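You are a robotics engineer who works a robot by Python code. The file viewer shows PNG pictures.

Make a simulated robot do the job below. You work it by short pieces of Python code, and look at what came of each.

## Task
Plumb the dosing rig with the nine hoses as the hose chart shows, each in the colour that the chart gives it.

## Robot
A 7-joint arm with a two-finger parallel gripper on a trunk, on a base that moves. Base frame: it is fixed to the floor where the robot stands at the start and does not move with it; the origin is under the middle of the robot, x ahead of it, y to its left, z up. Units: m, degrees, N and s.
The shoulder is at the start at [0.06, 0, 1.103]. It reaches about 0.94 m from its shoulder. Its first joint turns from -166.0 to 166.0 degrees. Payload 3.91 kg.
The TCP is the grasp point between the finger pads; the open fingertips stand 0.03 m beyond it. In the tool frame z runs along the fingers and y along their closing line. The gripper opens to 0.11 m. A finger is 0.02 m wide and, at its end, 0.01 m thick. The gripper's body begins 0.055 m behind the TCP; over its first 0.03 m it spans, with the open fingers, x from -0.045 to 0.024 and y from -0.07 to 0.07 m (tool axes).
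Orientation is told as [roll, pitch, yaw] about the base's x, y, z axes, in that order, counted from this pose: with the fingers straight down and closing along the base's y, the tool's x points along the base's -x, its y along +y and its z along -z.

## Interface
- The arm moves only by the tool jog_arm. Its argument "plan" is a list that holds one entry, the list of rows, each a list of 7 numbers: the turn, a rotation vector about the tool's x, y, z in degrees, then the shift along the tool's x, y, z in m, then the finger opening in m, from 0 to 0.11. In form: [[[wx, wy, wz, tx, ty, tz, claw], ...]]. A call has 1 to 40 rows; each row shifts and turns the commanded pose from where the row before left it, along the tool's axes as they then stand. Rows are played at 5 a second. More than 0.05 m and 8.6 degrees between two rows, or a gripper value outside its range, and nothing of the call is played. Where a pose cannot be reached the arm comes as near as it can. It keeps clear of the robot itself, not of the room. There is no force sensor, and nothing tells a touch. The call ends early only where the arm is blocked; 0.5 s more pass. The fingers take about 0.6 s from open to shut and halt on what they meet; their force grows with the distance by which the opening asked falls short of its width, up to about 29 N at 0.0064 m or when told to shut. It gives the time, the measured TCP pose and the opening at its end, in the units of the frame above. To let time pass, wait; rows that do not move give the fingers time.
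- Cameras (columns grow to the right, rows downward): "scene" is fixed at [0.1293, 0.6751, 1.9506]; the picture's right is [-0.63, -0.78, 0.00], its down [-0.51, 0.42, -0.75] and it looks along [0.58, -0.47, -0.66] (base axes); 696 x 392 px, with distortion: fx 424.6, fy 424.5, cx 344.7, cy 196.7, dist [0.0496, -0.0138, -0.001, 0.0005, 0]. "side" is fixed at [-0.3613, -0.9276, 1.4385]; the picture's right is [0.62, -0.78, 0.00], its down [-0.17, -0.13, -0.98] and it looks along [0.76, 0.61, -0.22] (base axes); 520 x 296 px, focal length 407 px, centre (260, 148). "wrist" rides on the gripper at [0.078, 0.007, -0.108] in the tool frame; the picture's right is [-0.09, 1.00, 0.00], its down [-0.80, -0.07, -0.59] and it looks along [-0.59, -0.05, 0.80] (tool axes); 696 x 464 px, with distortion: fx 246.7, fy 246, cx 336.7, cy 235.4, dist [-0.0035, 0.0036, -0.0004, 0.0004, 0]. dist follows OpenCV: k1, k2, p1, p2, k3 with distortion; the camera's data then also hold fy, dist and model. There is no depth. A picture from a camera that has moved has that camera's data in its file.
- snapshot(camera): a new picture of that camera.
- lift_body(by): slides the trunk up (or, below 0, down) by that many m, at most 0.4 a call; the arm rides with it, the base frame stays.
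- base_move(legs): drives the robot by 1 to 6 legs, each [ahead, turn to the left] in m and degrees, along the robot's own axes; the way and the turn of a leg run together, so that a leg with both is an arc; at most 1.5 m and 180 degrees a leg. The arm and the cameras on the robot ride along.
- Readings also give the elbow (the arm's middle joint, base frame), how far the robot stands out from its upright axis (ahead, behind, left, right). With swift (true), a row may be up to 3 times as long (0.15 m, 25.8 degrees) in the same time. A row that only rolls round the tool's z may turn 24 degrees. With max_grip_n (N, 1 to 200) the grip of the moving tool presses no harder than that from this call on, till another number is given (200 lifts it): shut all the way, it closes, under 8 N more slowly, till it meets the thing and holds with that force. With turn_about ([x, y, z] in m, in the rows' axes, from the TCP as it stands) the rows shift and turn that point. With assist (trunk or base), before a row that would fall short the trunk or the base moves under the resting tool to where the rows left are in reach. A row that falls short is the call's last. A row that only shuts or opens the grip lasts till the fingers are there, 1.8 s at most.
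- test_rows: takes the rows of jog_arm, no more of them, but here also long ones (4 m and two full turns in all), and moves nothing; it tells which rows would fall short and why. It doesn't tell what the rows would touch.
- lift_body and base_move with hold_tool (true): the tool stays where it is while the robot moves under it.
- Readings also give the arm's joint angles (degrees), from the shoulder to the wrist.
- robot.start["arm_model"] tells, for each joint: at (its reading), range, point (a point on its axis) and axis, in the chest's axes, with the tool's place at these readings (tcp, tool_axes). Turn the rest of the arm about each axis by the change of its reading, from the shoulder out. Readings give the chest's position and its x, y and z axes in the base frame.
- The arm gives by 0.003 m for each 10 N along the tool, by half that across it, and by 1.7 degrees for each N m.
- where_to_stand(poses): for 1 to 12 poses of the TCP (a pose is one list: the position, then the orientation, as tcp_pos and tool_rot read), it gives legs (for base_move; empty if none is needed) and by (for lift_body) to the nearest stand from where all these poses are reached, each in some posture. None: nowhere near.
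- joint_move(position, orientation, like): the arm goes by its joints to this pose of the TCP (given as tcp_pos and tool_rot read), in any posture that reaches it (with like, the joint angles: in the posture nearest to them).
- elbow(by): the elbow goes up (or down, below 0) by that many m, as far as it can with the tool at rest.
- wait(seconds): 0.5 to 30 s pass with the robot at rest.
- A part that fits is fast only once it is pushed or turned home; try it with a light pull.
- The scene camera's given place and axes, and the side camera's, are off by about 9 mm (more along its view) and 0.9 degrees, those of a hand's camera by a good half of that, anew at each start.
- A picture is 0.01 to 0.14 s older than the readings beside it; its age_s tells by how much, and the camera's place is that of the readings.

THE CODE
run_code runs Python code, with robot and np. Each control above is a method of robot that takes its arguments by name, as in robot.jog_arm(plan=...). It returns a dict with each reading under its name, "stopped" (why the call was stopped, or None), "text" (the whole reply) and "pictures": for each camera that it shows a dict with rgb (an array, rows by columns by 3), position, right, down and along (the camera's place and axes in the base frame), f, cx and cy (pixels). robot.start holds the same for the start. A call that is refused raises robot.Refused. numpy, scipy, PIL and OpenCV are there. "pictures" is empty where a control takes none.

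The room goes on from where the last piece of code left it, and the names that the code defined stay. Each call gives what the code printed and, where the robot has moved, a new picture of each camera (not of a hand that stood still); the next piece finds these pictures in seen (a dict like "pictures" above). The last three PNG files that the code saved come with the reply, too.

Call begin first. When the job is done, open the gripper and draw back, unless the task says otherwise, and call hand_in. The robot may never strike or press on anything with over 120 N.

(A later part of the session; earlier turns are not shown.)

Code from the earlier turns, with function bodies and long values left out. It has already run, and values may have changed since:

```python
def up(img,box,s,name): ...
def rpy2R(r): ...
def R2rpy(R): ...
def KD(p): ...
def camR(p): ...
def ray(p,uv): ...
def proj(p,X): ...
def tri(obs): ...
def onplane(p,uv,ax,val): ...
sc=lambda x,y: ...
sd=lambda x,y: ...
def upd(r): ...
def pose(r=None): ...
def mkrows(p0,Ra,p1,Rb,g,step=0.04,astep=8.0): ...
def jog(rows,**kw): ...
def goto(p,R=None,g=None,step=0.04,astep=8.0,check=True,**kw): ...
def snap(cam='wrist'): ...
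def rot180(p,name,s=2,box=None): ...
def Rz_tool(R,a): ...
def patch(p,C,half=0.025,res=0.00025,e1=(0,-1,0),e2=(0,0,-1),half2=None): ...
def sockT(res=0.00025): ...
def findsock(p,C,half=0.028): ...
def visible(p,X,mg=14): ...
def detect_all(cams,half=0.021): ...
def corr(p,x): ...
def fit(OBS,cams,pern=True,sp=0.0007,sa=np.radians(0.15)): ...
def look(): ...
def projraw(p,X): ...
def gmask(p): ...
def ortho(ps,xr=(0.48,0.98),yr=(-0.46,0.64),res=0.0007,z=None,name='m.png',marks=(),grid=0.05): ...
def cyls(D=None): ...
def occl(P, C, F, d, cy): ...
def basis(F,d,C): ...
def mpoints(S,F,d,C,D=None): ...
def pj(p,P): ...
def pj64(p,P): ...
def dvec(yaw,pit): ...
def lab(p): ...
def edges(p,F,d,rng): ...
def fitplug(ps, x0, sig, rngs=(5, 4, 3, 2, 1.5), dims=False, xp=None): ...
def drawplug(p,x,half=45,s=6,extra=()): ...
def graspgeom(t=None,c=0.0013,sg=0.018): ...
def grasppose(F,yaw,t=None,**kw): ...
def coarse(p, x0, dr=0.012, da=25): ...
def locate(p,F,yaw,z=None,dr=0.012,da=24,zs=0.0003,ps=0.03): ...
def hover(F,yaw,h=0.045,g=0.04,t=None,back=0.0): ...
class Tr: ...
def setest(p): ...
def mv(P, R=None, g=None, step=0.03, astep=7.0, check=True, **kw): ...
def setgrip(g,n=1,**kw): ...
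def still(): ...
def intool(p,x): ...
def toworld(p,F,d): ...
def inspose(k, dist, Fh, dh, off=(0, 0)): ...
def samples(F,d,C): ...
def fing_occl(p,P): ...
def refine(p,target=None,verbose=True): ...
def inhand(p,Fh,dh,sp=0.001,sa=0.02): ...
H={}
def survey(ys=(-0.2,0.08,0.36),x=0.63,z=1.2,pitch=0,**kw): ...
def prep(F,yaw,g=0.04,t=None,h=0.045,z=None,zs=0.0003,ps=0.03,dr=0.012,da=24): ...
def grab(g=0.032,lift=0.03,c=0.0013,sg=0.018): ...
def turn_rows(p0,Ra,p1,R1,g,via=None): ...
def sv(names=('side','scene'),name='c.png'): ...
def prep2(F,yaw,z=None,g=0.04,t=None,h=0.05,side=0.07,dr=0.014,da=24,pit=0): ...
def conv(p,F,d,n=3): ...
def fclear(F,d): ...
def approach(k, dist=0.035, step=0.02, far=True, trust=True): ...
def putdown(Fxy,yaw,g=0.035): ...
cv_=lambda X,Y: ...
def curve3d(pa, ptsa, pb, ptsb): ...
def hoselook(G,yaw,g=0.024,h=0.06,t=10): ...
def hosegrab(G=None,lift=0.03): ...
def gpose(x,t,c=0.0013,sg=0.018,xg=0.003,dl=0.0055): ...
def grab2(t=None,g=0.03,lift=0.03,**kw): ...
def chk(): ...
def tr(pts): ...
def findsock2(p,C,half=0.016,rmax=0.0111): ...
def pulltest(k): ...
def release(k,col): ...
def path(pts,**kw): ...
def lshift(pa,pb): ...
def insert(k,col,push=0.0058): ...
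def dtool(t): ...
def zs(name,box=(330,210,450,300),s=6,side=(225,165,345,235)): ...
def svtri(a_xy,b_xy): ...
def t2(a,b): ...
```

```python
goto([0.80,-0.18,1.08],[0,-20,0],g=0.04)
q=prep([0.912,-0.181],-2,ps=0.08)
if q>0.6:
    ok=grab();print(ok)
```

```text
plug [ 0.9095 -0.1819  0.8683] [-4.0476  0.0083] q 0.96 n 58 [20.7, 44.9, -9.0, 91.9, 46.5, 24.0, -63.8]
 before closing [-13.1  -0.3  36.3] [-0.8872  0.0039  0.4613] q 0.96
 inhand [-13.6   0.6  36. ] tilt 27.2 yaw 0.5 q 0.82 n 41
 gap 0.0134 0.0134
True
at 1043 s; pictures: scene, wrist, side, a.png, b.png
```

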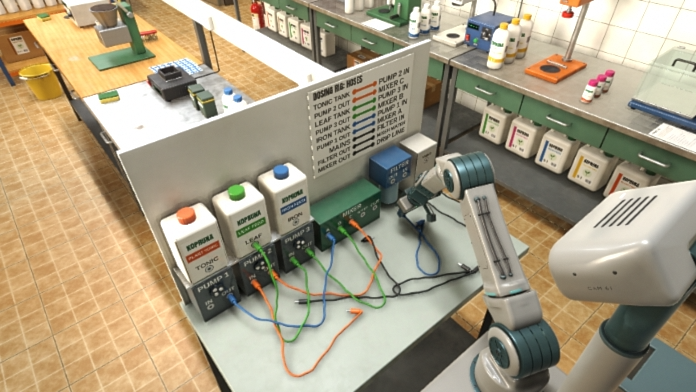

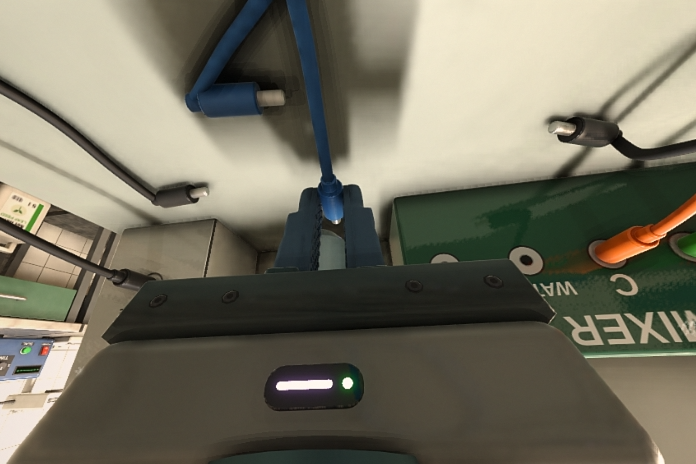

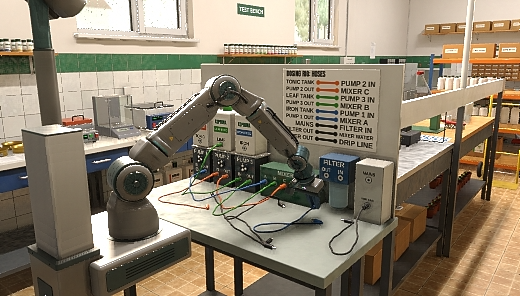

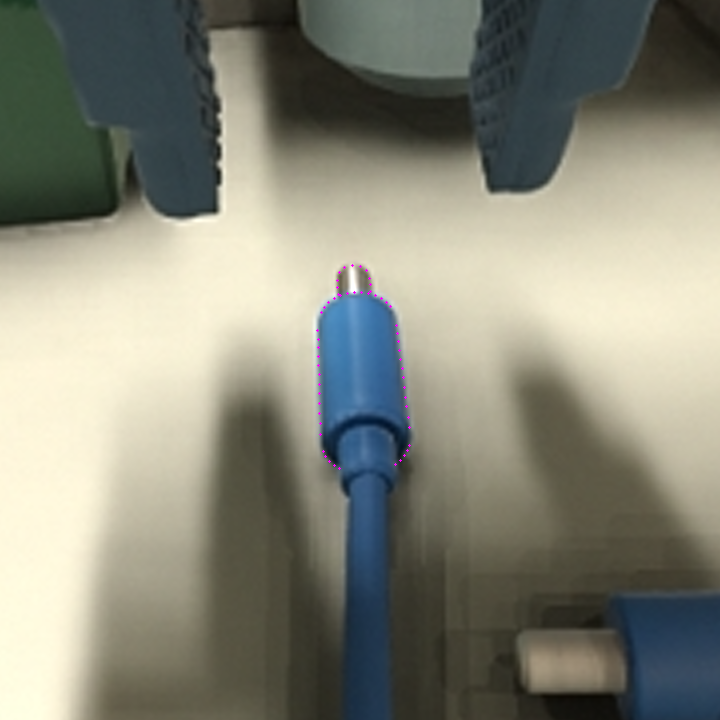

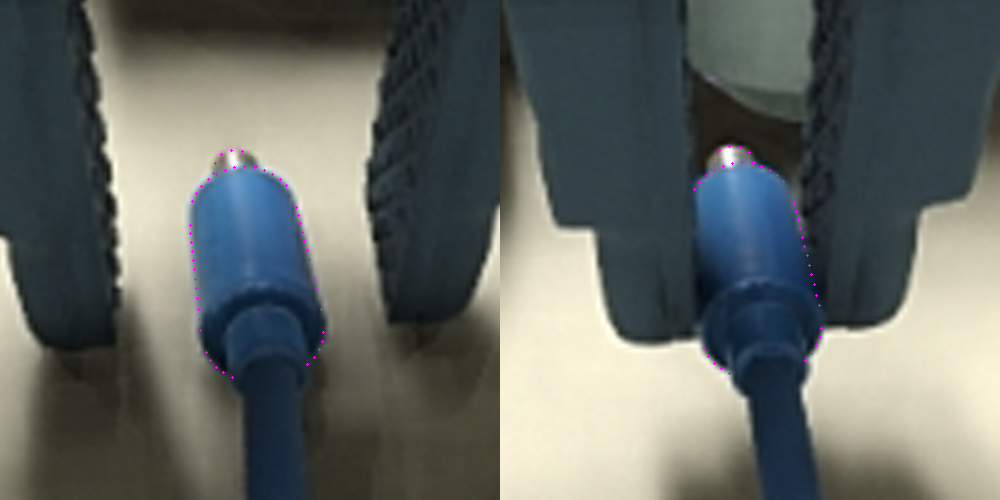

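```python
pts=[([0.83,-0.17,1.05],[0,-28,-4]),([0.79,-0.15,1.30],[0,-35,-4]),([0.77,-0.13,1.53],[0,-45,-4]),([0.74,0.12,1.55],[0,-45,10]),([0.69,0.33,1.52],[0,-38,25])]
t=tr(pts);print(t)
if 'every row' in t:
    path(pts[:3],step=0.025);chk();sv(name='a.png')
    path(pts[3:],step=0.025);robot.wait(seconds=2.5);sv(name='b.png')
```

```text
every row is in reach
dev [-1.9  0.4  0.8] gap 0.0134
 inhand [-13.5   0.8  35.9] tilt 27.4 yaw 1.0 q 0.81 n 40
at 1058 s; pictures: scene, wrist, side, a.png, b.png
```

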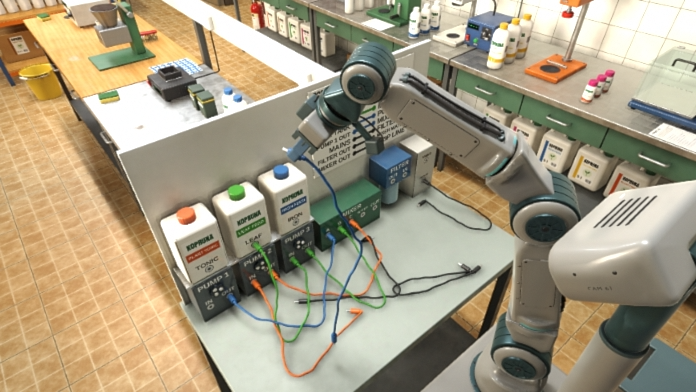

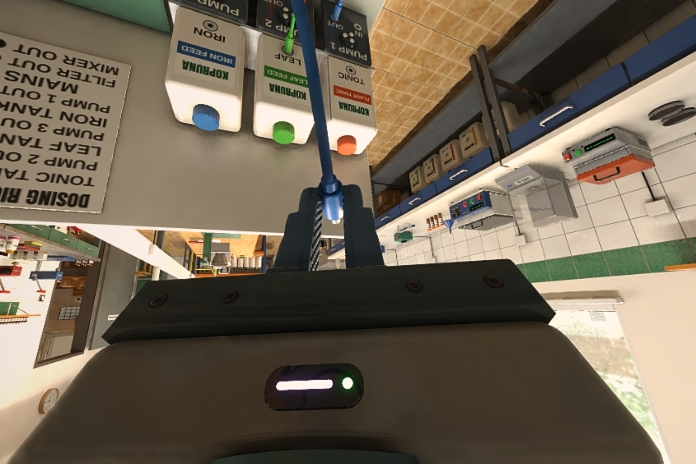

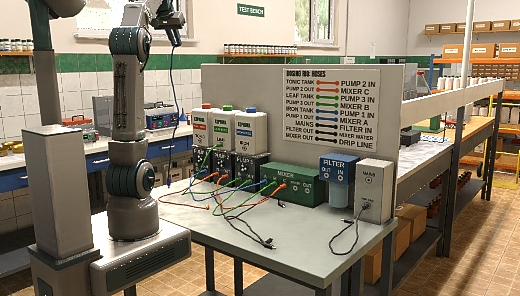

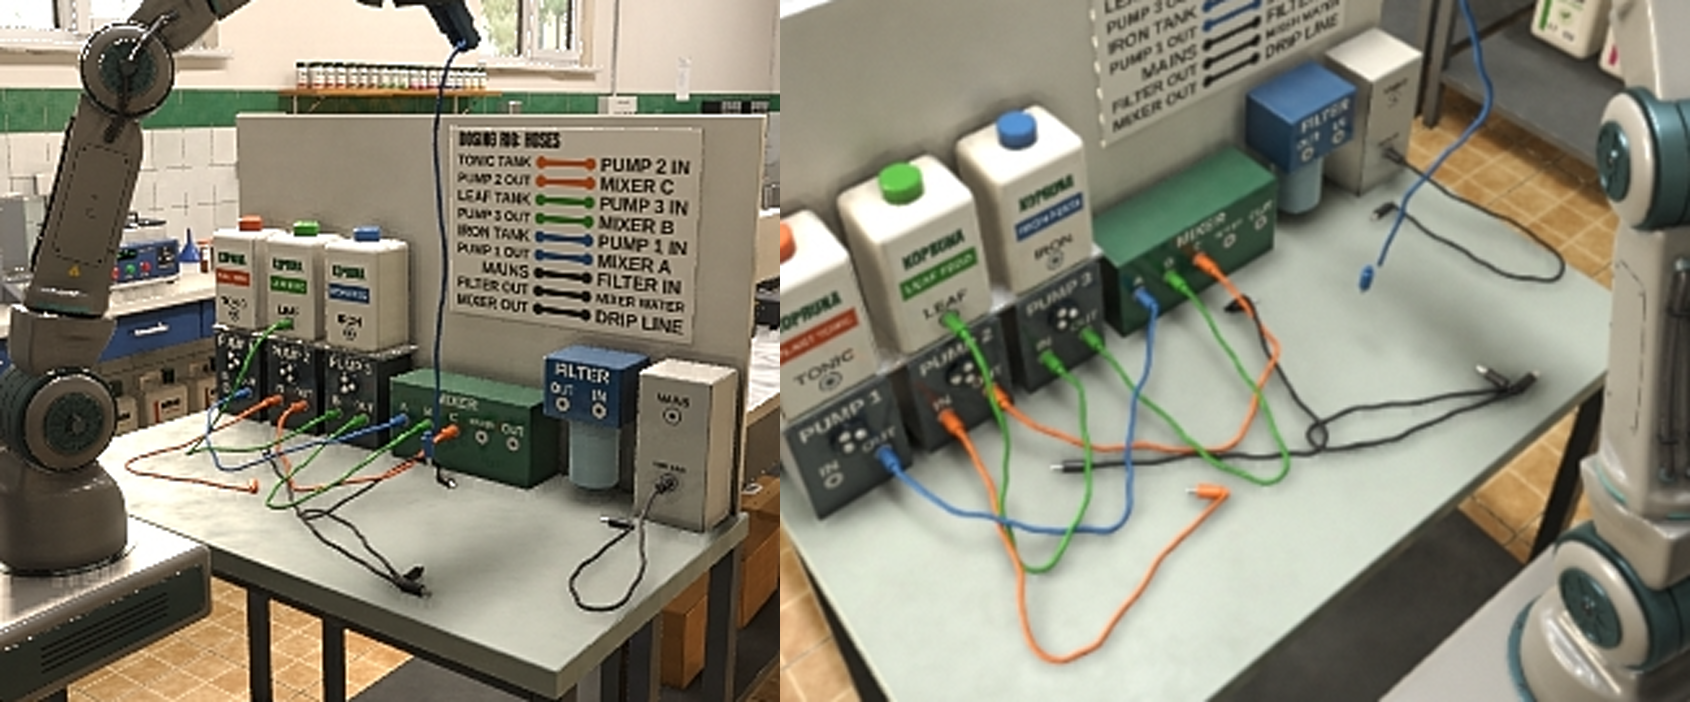

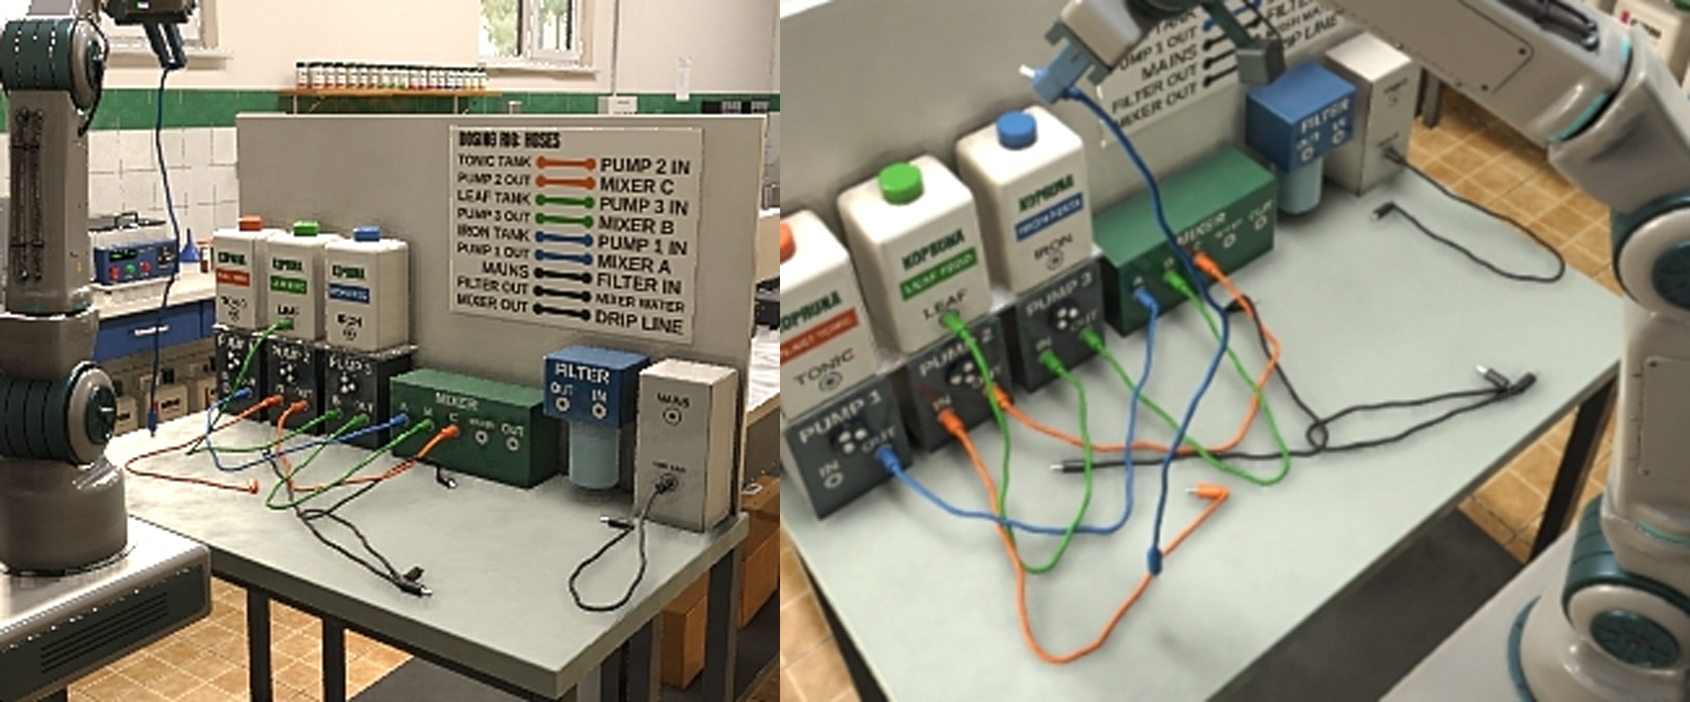

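```python
print(svtri((153,435),(1155,573)),svtri((172,215),(1226,335)))
pts=[([0.735,0.38,1.50],[0,-38,25]),([0.735,0.38,1.39],[0,-36,22])]
t=tr(pts);print(t)
if 'every row' in t:
    path(pts[:1],step=0.012);robot.wait(seconds=1.0);sv(name='a.png')
    path(pts[1:],step=0.015);sv(name='b.png')
```

```text
(array([0.6109, 0.3237, 0.9326]), [0.011071180173605179, 0.01107118017360528]) (array([0.5981, 0.2507, 1.266 ]), [0.021059793270955737, 0.021059793270955716])
every row is in reach
at 1064 s; pictures: scene, wrist, side, a.png, b.png
```

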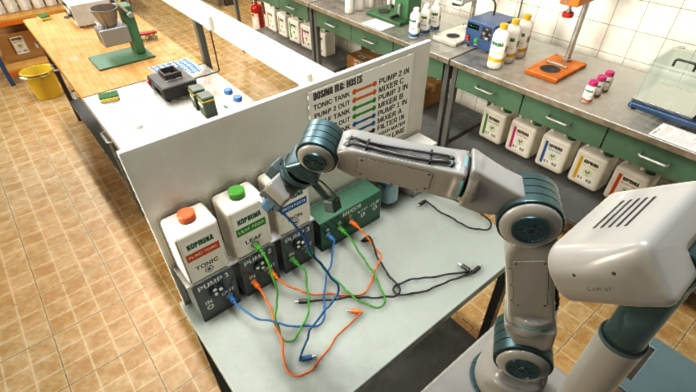

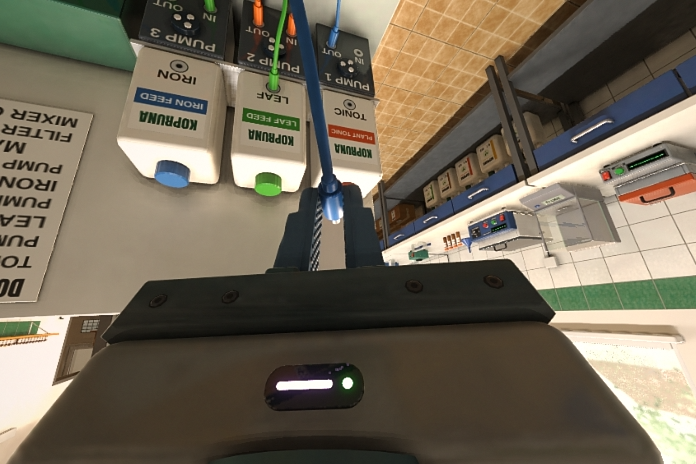

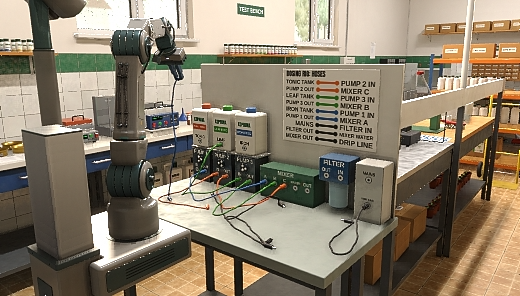

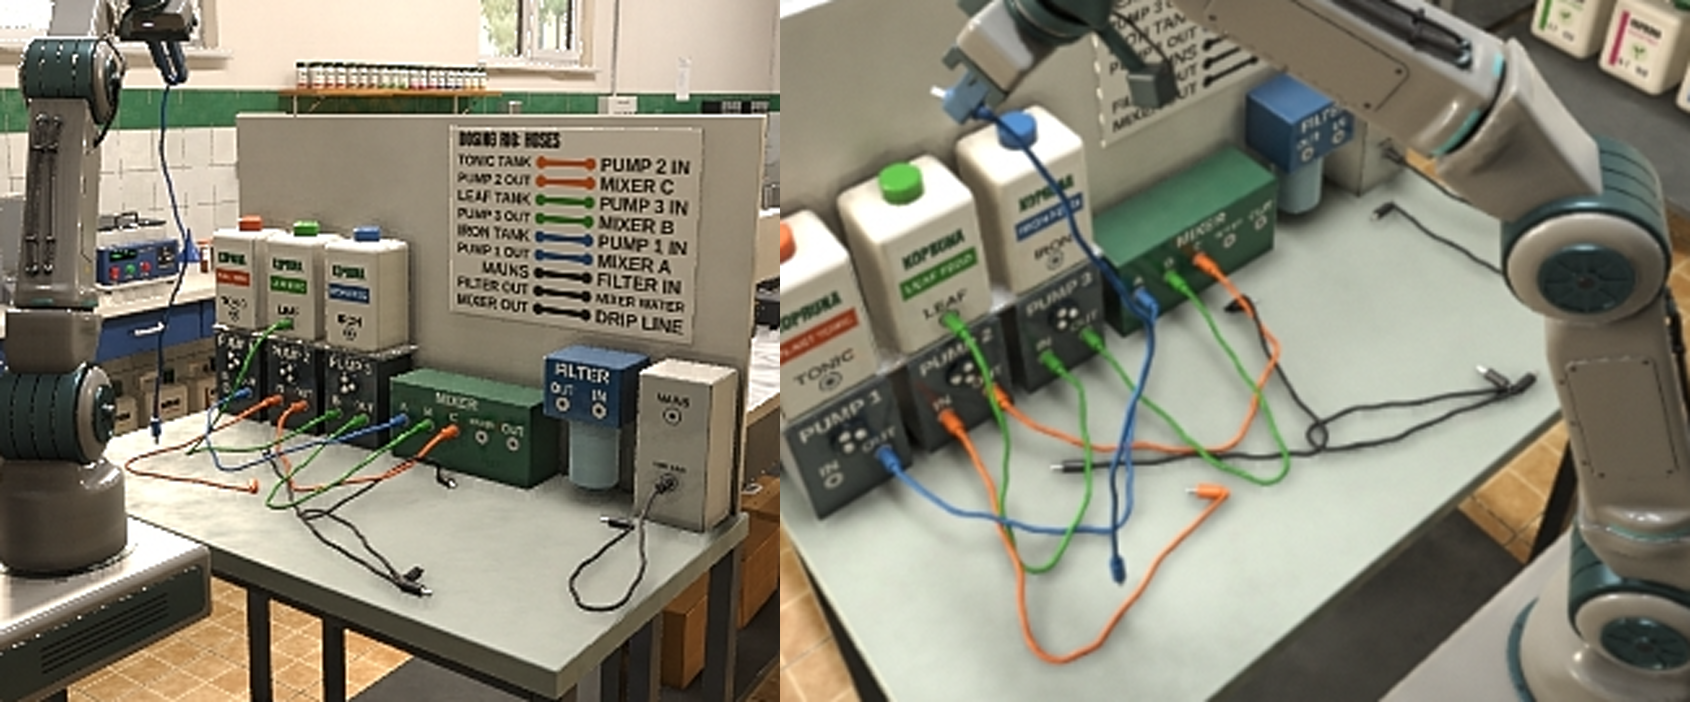

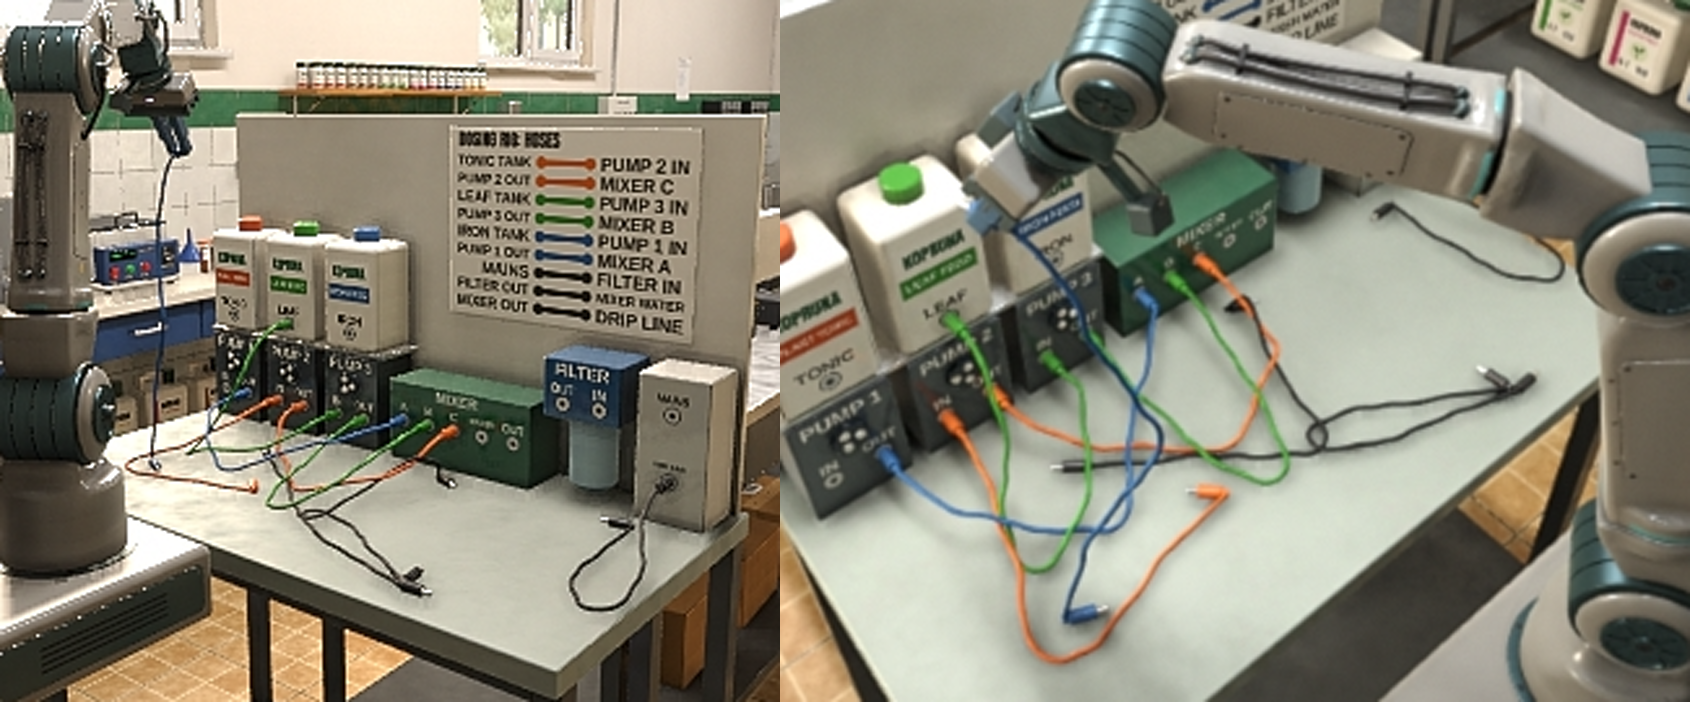

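```python
pts=[([0.745,0.24,1.36],[0,-34,10]),([0.75,0.13,1.33],[0,-32,0])]
t=tr(pts);print(t)
if 'every row' in t:
    path(pts[:1],step=0.015);sv(name='a.png')
    path(pts[1:],step=0.015);sv(name='b.png')
```

```text
every row is in reach
at 1070 s; pictures: scene, wrist, side, a.png, b.png
```

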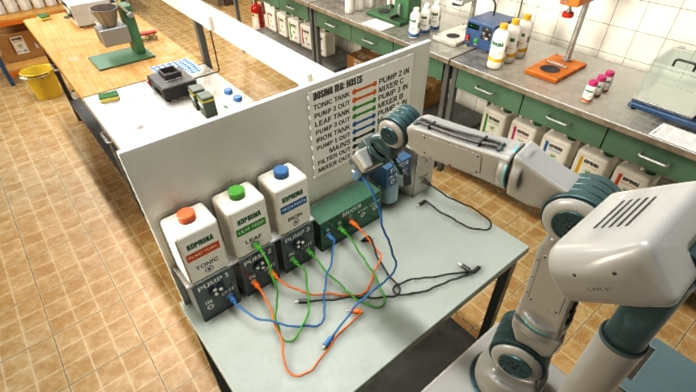

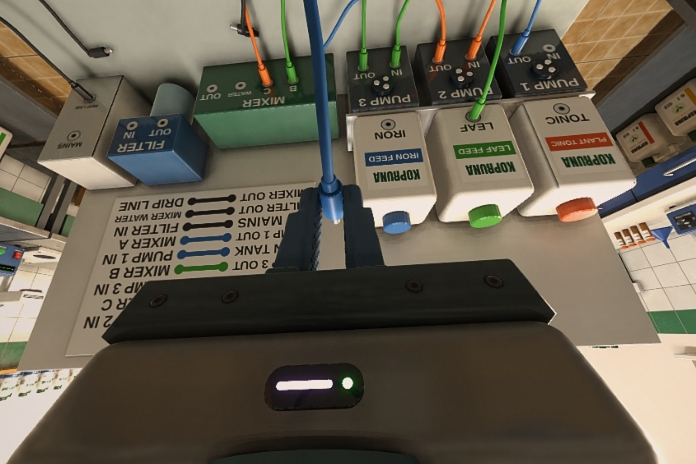

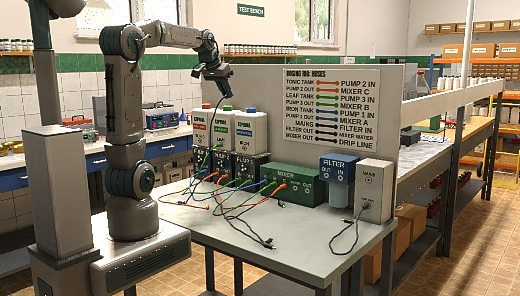

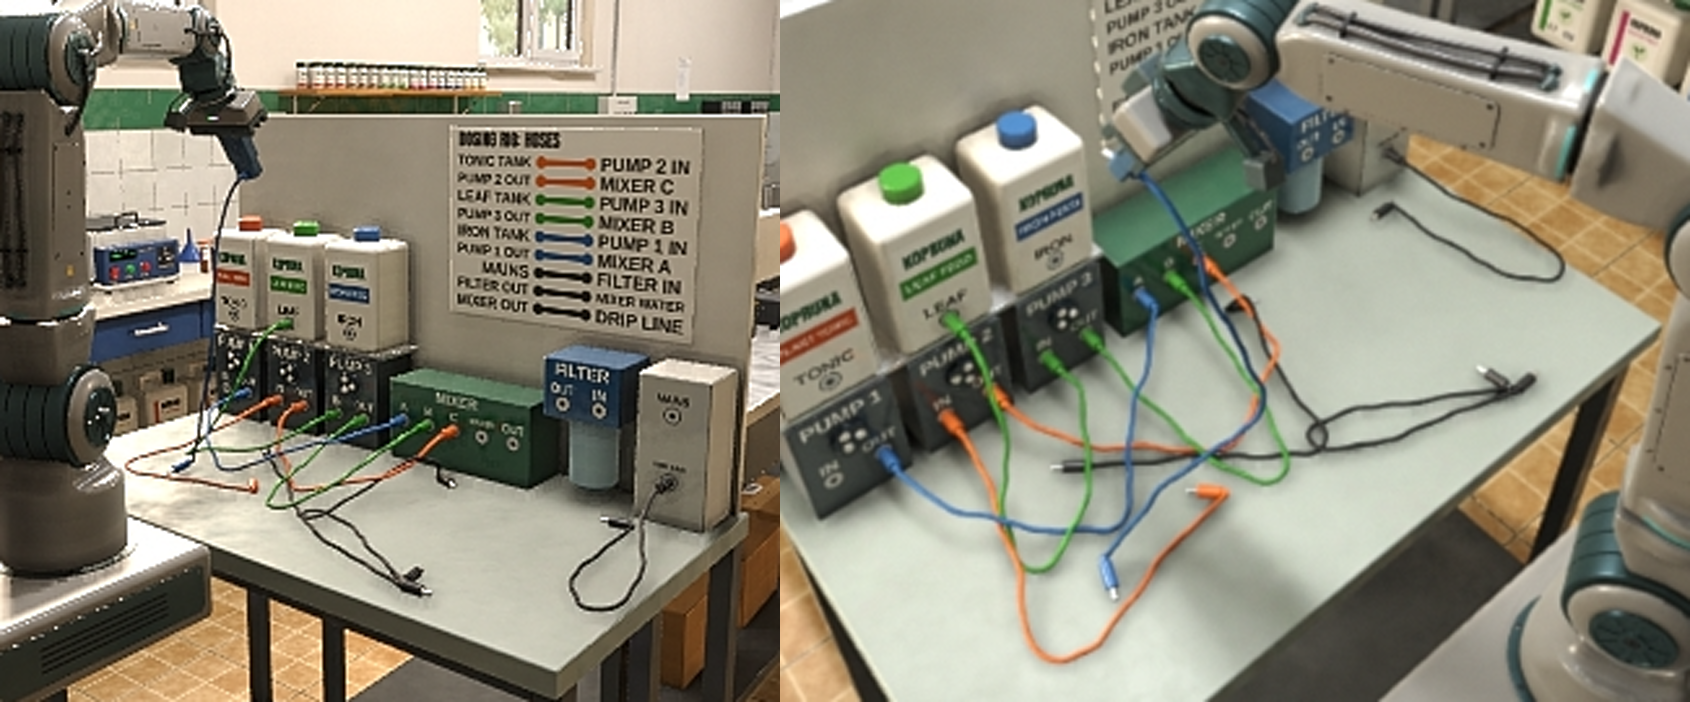

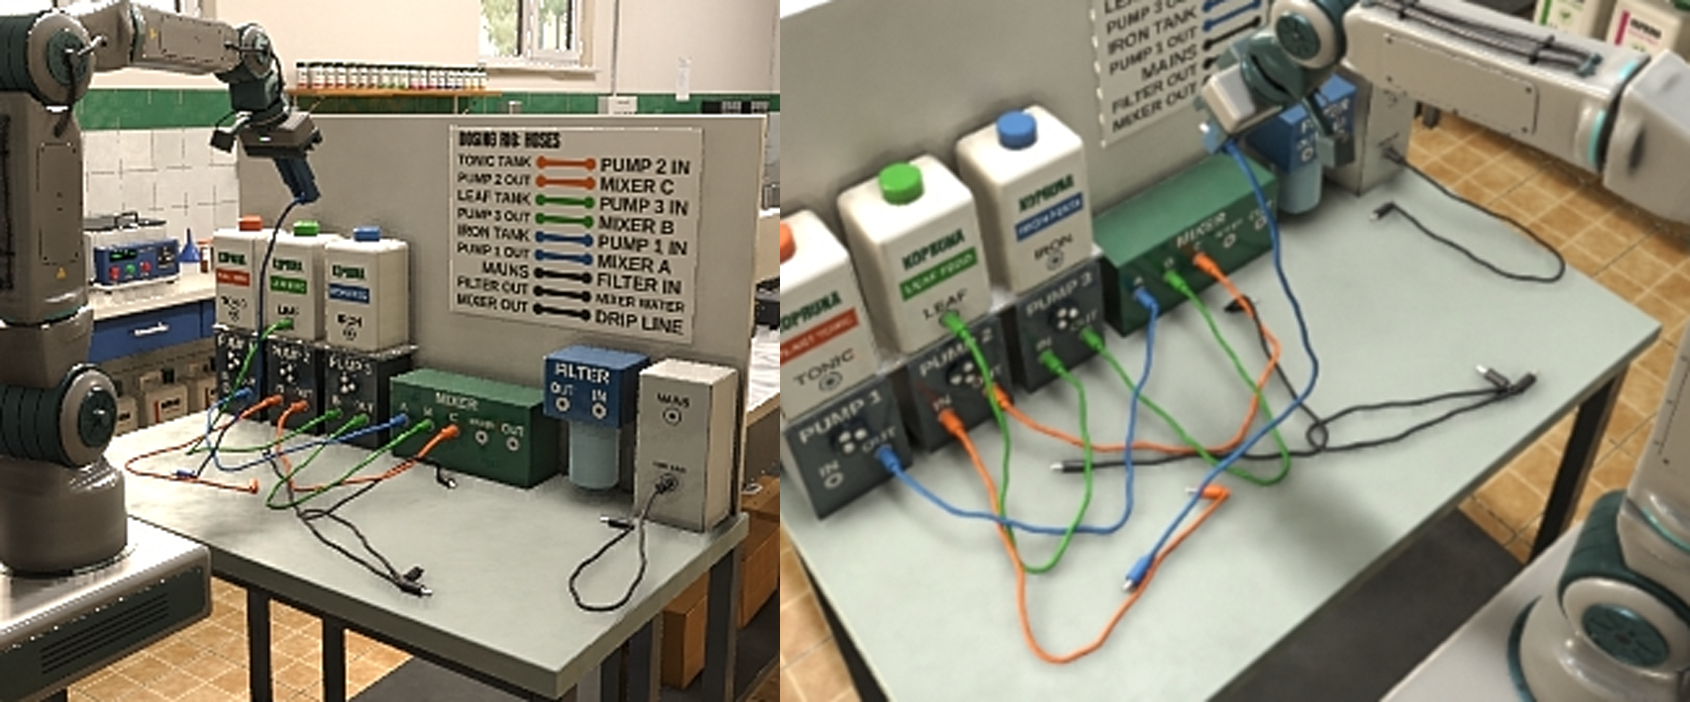

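```python
P,R=inspose('iron',0.06,H['F'],H['d']);print(P)
pts=[([0.77,0.06,1.22],[0,-30,0]),([0.82,0.08,1.13],[0,-28,5]),([0.85,0.16,1.095],[0,-28,5])]
t=tr(pts+[(P,R)]);print(t)
if 'every row' in t:
    path(pts[:2],step=0.015);sv(name='a.png')
    path(pts[2:],step=0.015);approach('iron');sv()
```

```text
[0.8636 0.2203 1.087 ]
every row is in reach
 conv [-11.6   0.7  33.2] tilt 26.9 yaw -0.1 q 0.75 n 42 clear 2.9
 refine [-0.2  0.5 -0.7] [ 0.03 -0.13  0.1 ] [('iron', 0.17), ('p1in', 0.07), ('W', 0.06), ('MO', 0.03)]
 conv [-13.9   0.4  36.7] tilt 26.6 yaw 0.1 q 0.73 n 41 clear 6.5
 use [-13.2   0.5  35.7] F0 [-13.1   0.2  36.3]
at 1080 s; pictures: scene, wrist, side, a.png, b.png, c.png
```

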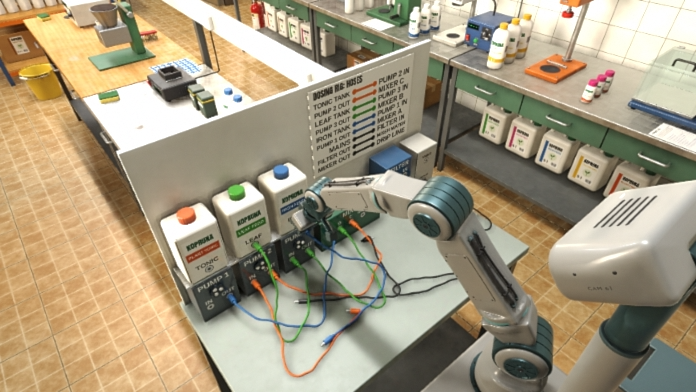

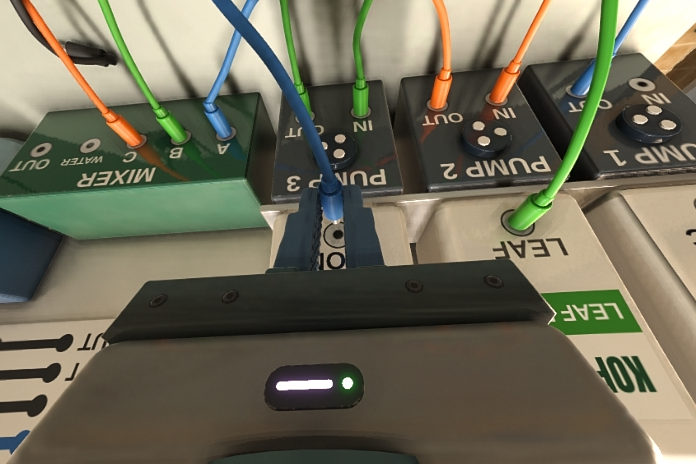

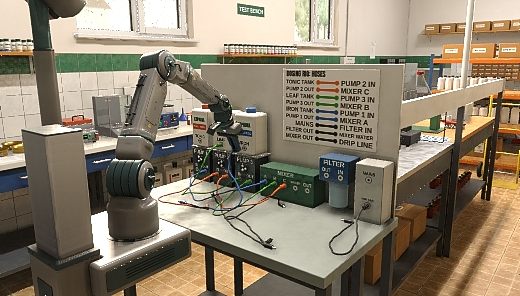

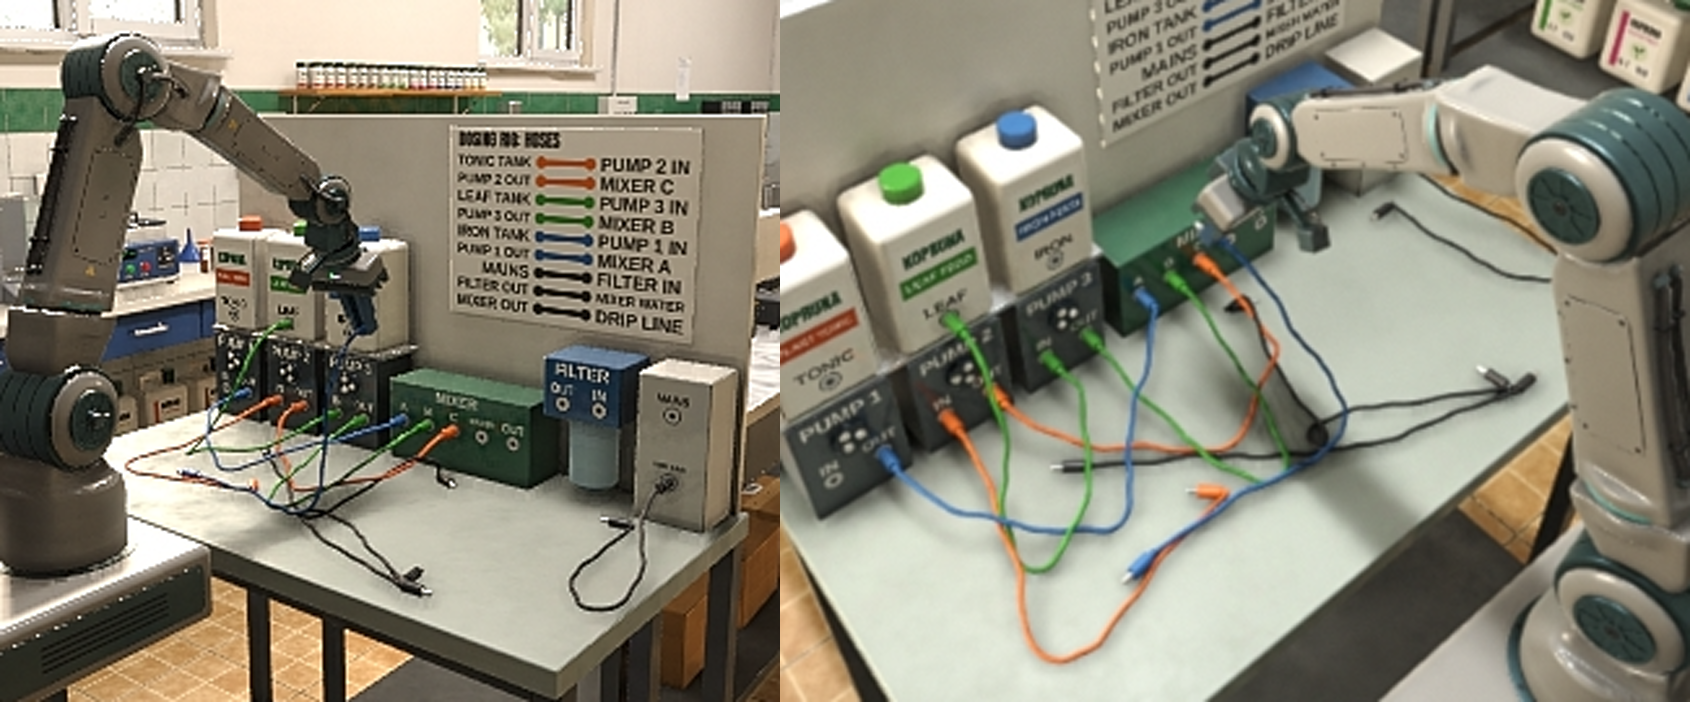

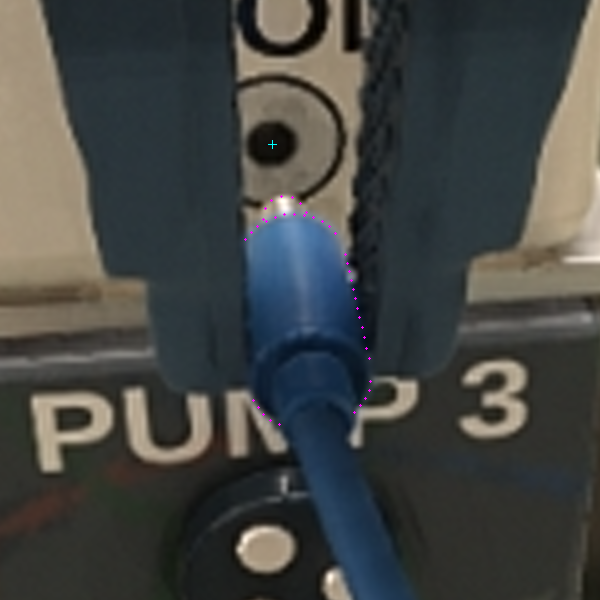

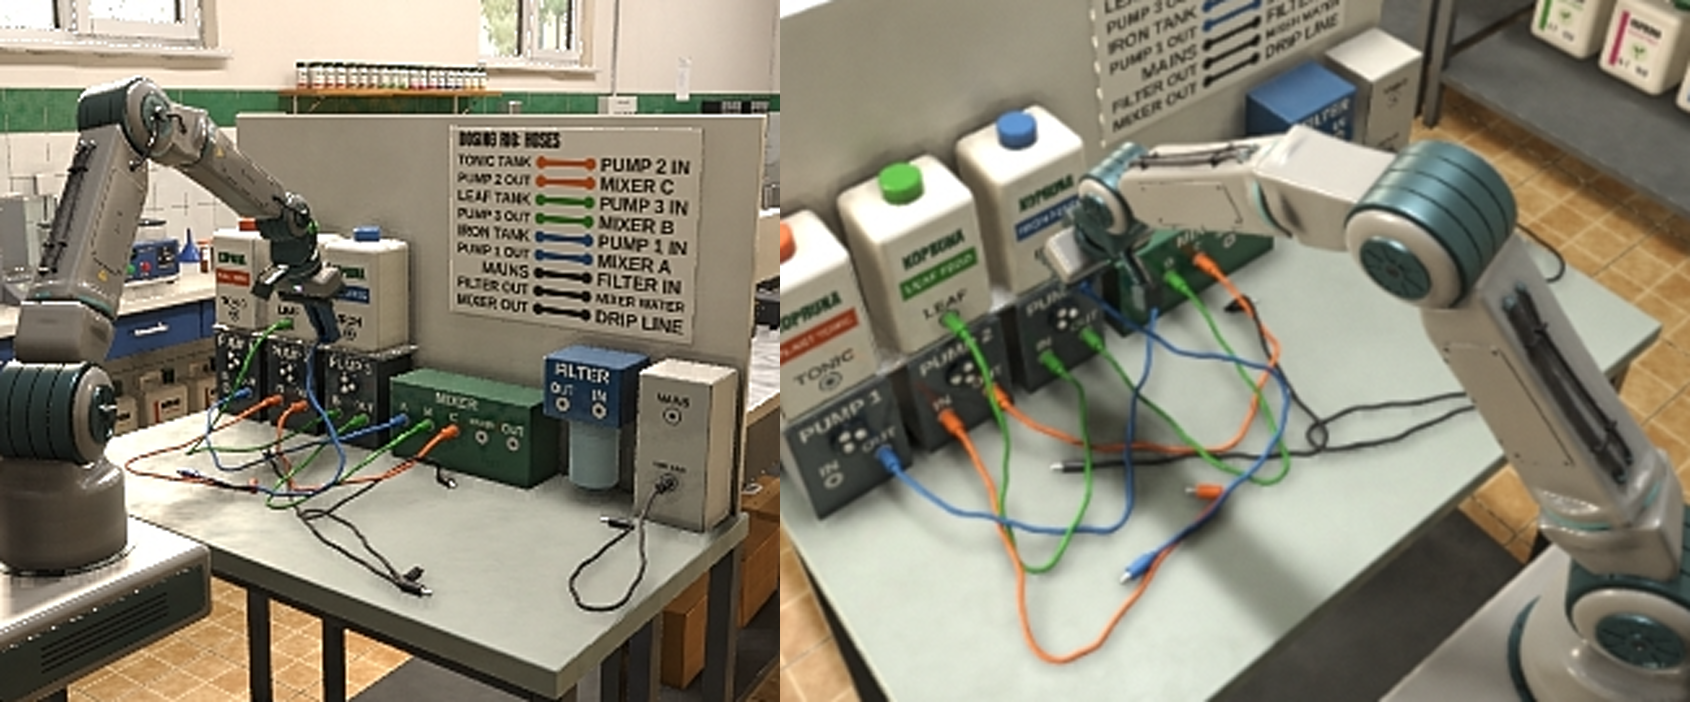

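```python
H['F1']=np.array([-0.0135,0.0004,0.0361]);H['d1']=dtool(27.1)
ok=insert('iron','blue')
```

```text
refine [-2.1 -0.7  0.2] [ 0.09 -0.05  0.06] [('iron', 0.25), ('p1in', 0.11), ('W', 0.05), ('MO', 0.06)]
 inhand [-13.7   0.4  36. ] tilt 27.1 yaw 0.0 q 0.80 n 41
  cmd 6.0 face [-7.7  0.1 -0. ] [-0.  -1.2] q 0.67 [-0.1  0.1 -0. ]
  cmd -5.8 face [ 1.4 -0.4  0.2] [-0.1 -0.6] q 0.71 [-0.1  0.  -0.1]
  cmd 2.4 face [ 1.6 -0.4 -0.3] [-0.   0.4] q 0.71 [-0.1  0.  -0.1]
  label shift (np.float64(-0.5), np.float64(-0.25), 0.9742910861968994)
  released: face [ 0.8  0.  -0. ] [0.8 0.4] q 0.76
insert iron True
at 1089 s; pictures: scene, wrist, side, c.png
```

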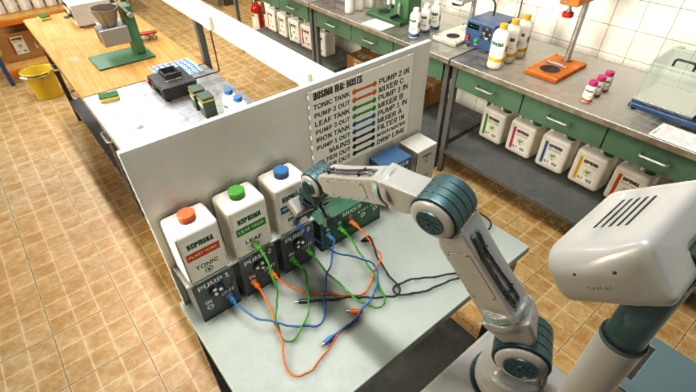

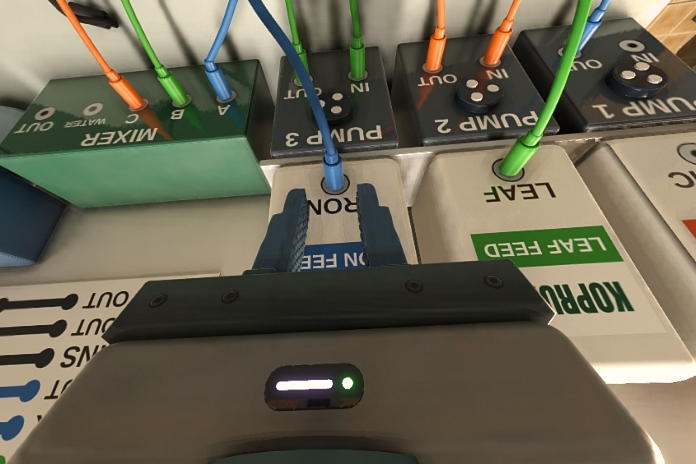

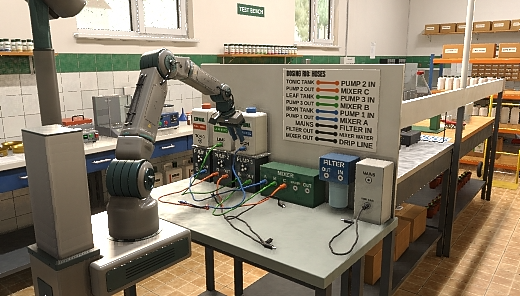

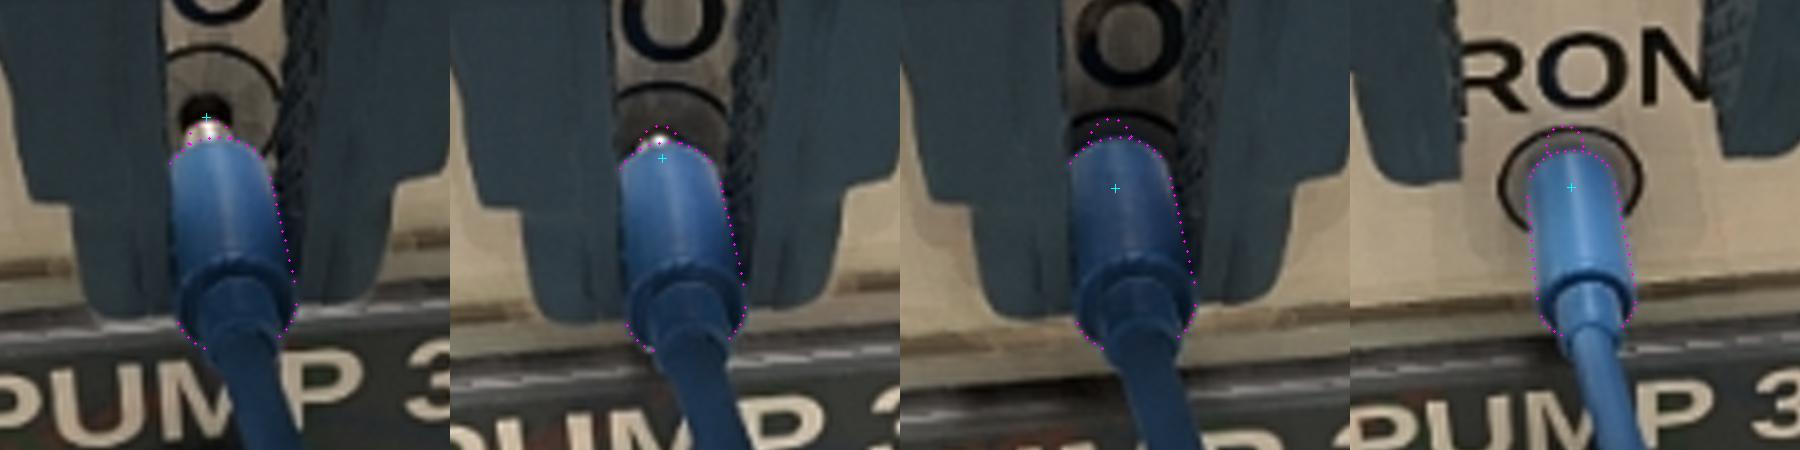

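```python
mv([0.82,0.22,1.19],step=0.025);mv([0.72,0.28,1.17],[0,0,0],step=0.03,g=0.08)
goto([0.70,0.30,1.08],[0,5,0]);p=still();ortho([p],(0.56,0.88),(0.10,0.56),0.0004,name='a.png')
```

```text
at 1094 s; pictures: scene, wrist, side, a.png
```

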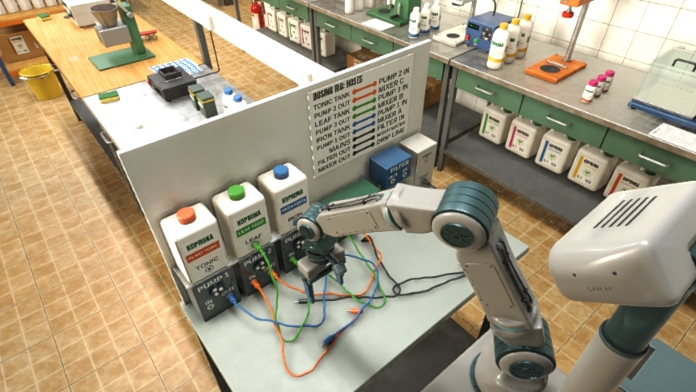

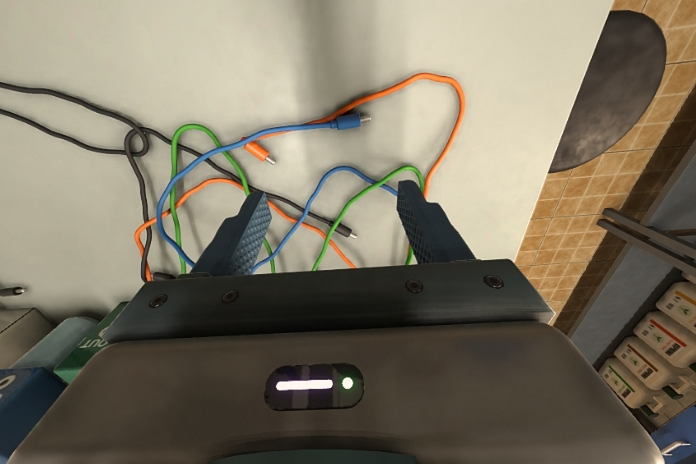

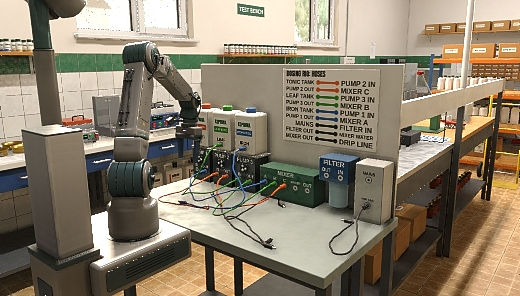

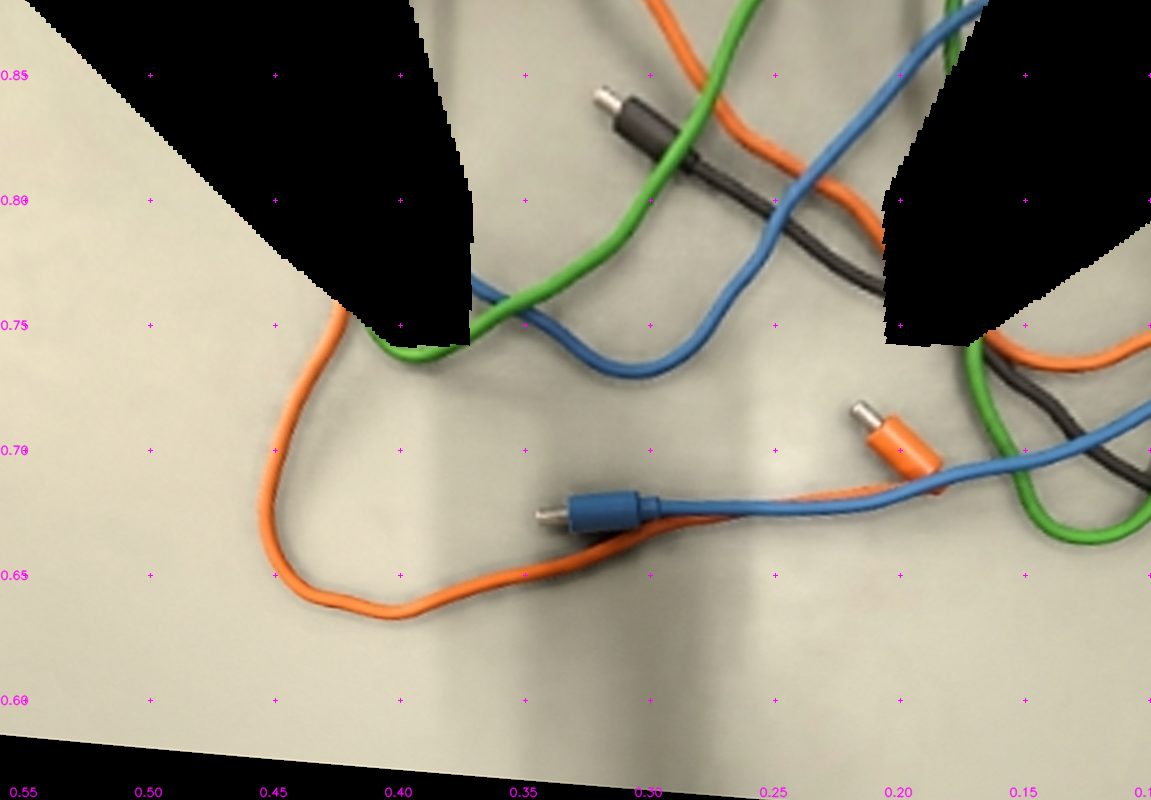

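```python
goto([0.69,0.31,1.06],[0,-15,45],g=0.04)
q=prep2([0.675,0.332],92,side=0.05)
```

```text
plug [0.6743 0.3304 0.8701] [94.5924 -0.4412] q 0.55 n 118 [-4.0, 30.6, 17.4, 123.3, 45.2, 26.1, -114.5]
at 1100 s; pictures: scene, wrist, side, a.png
```

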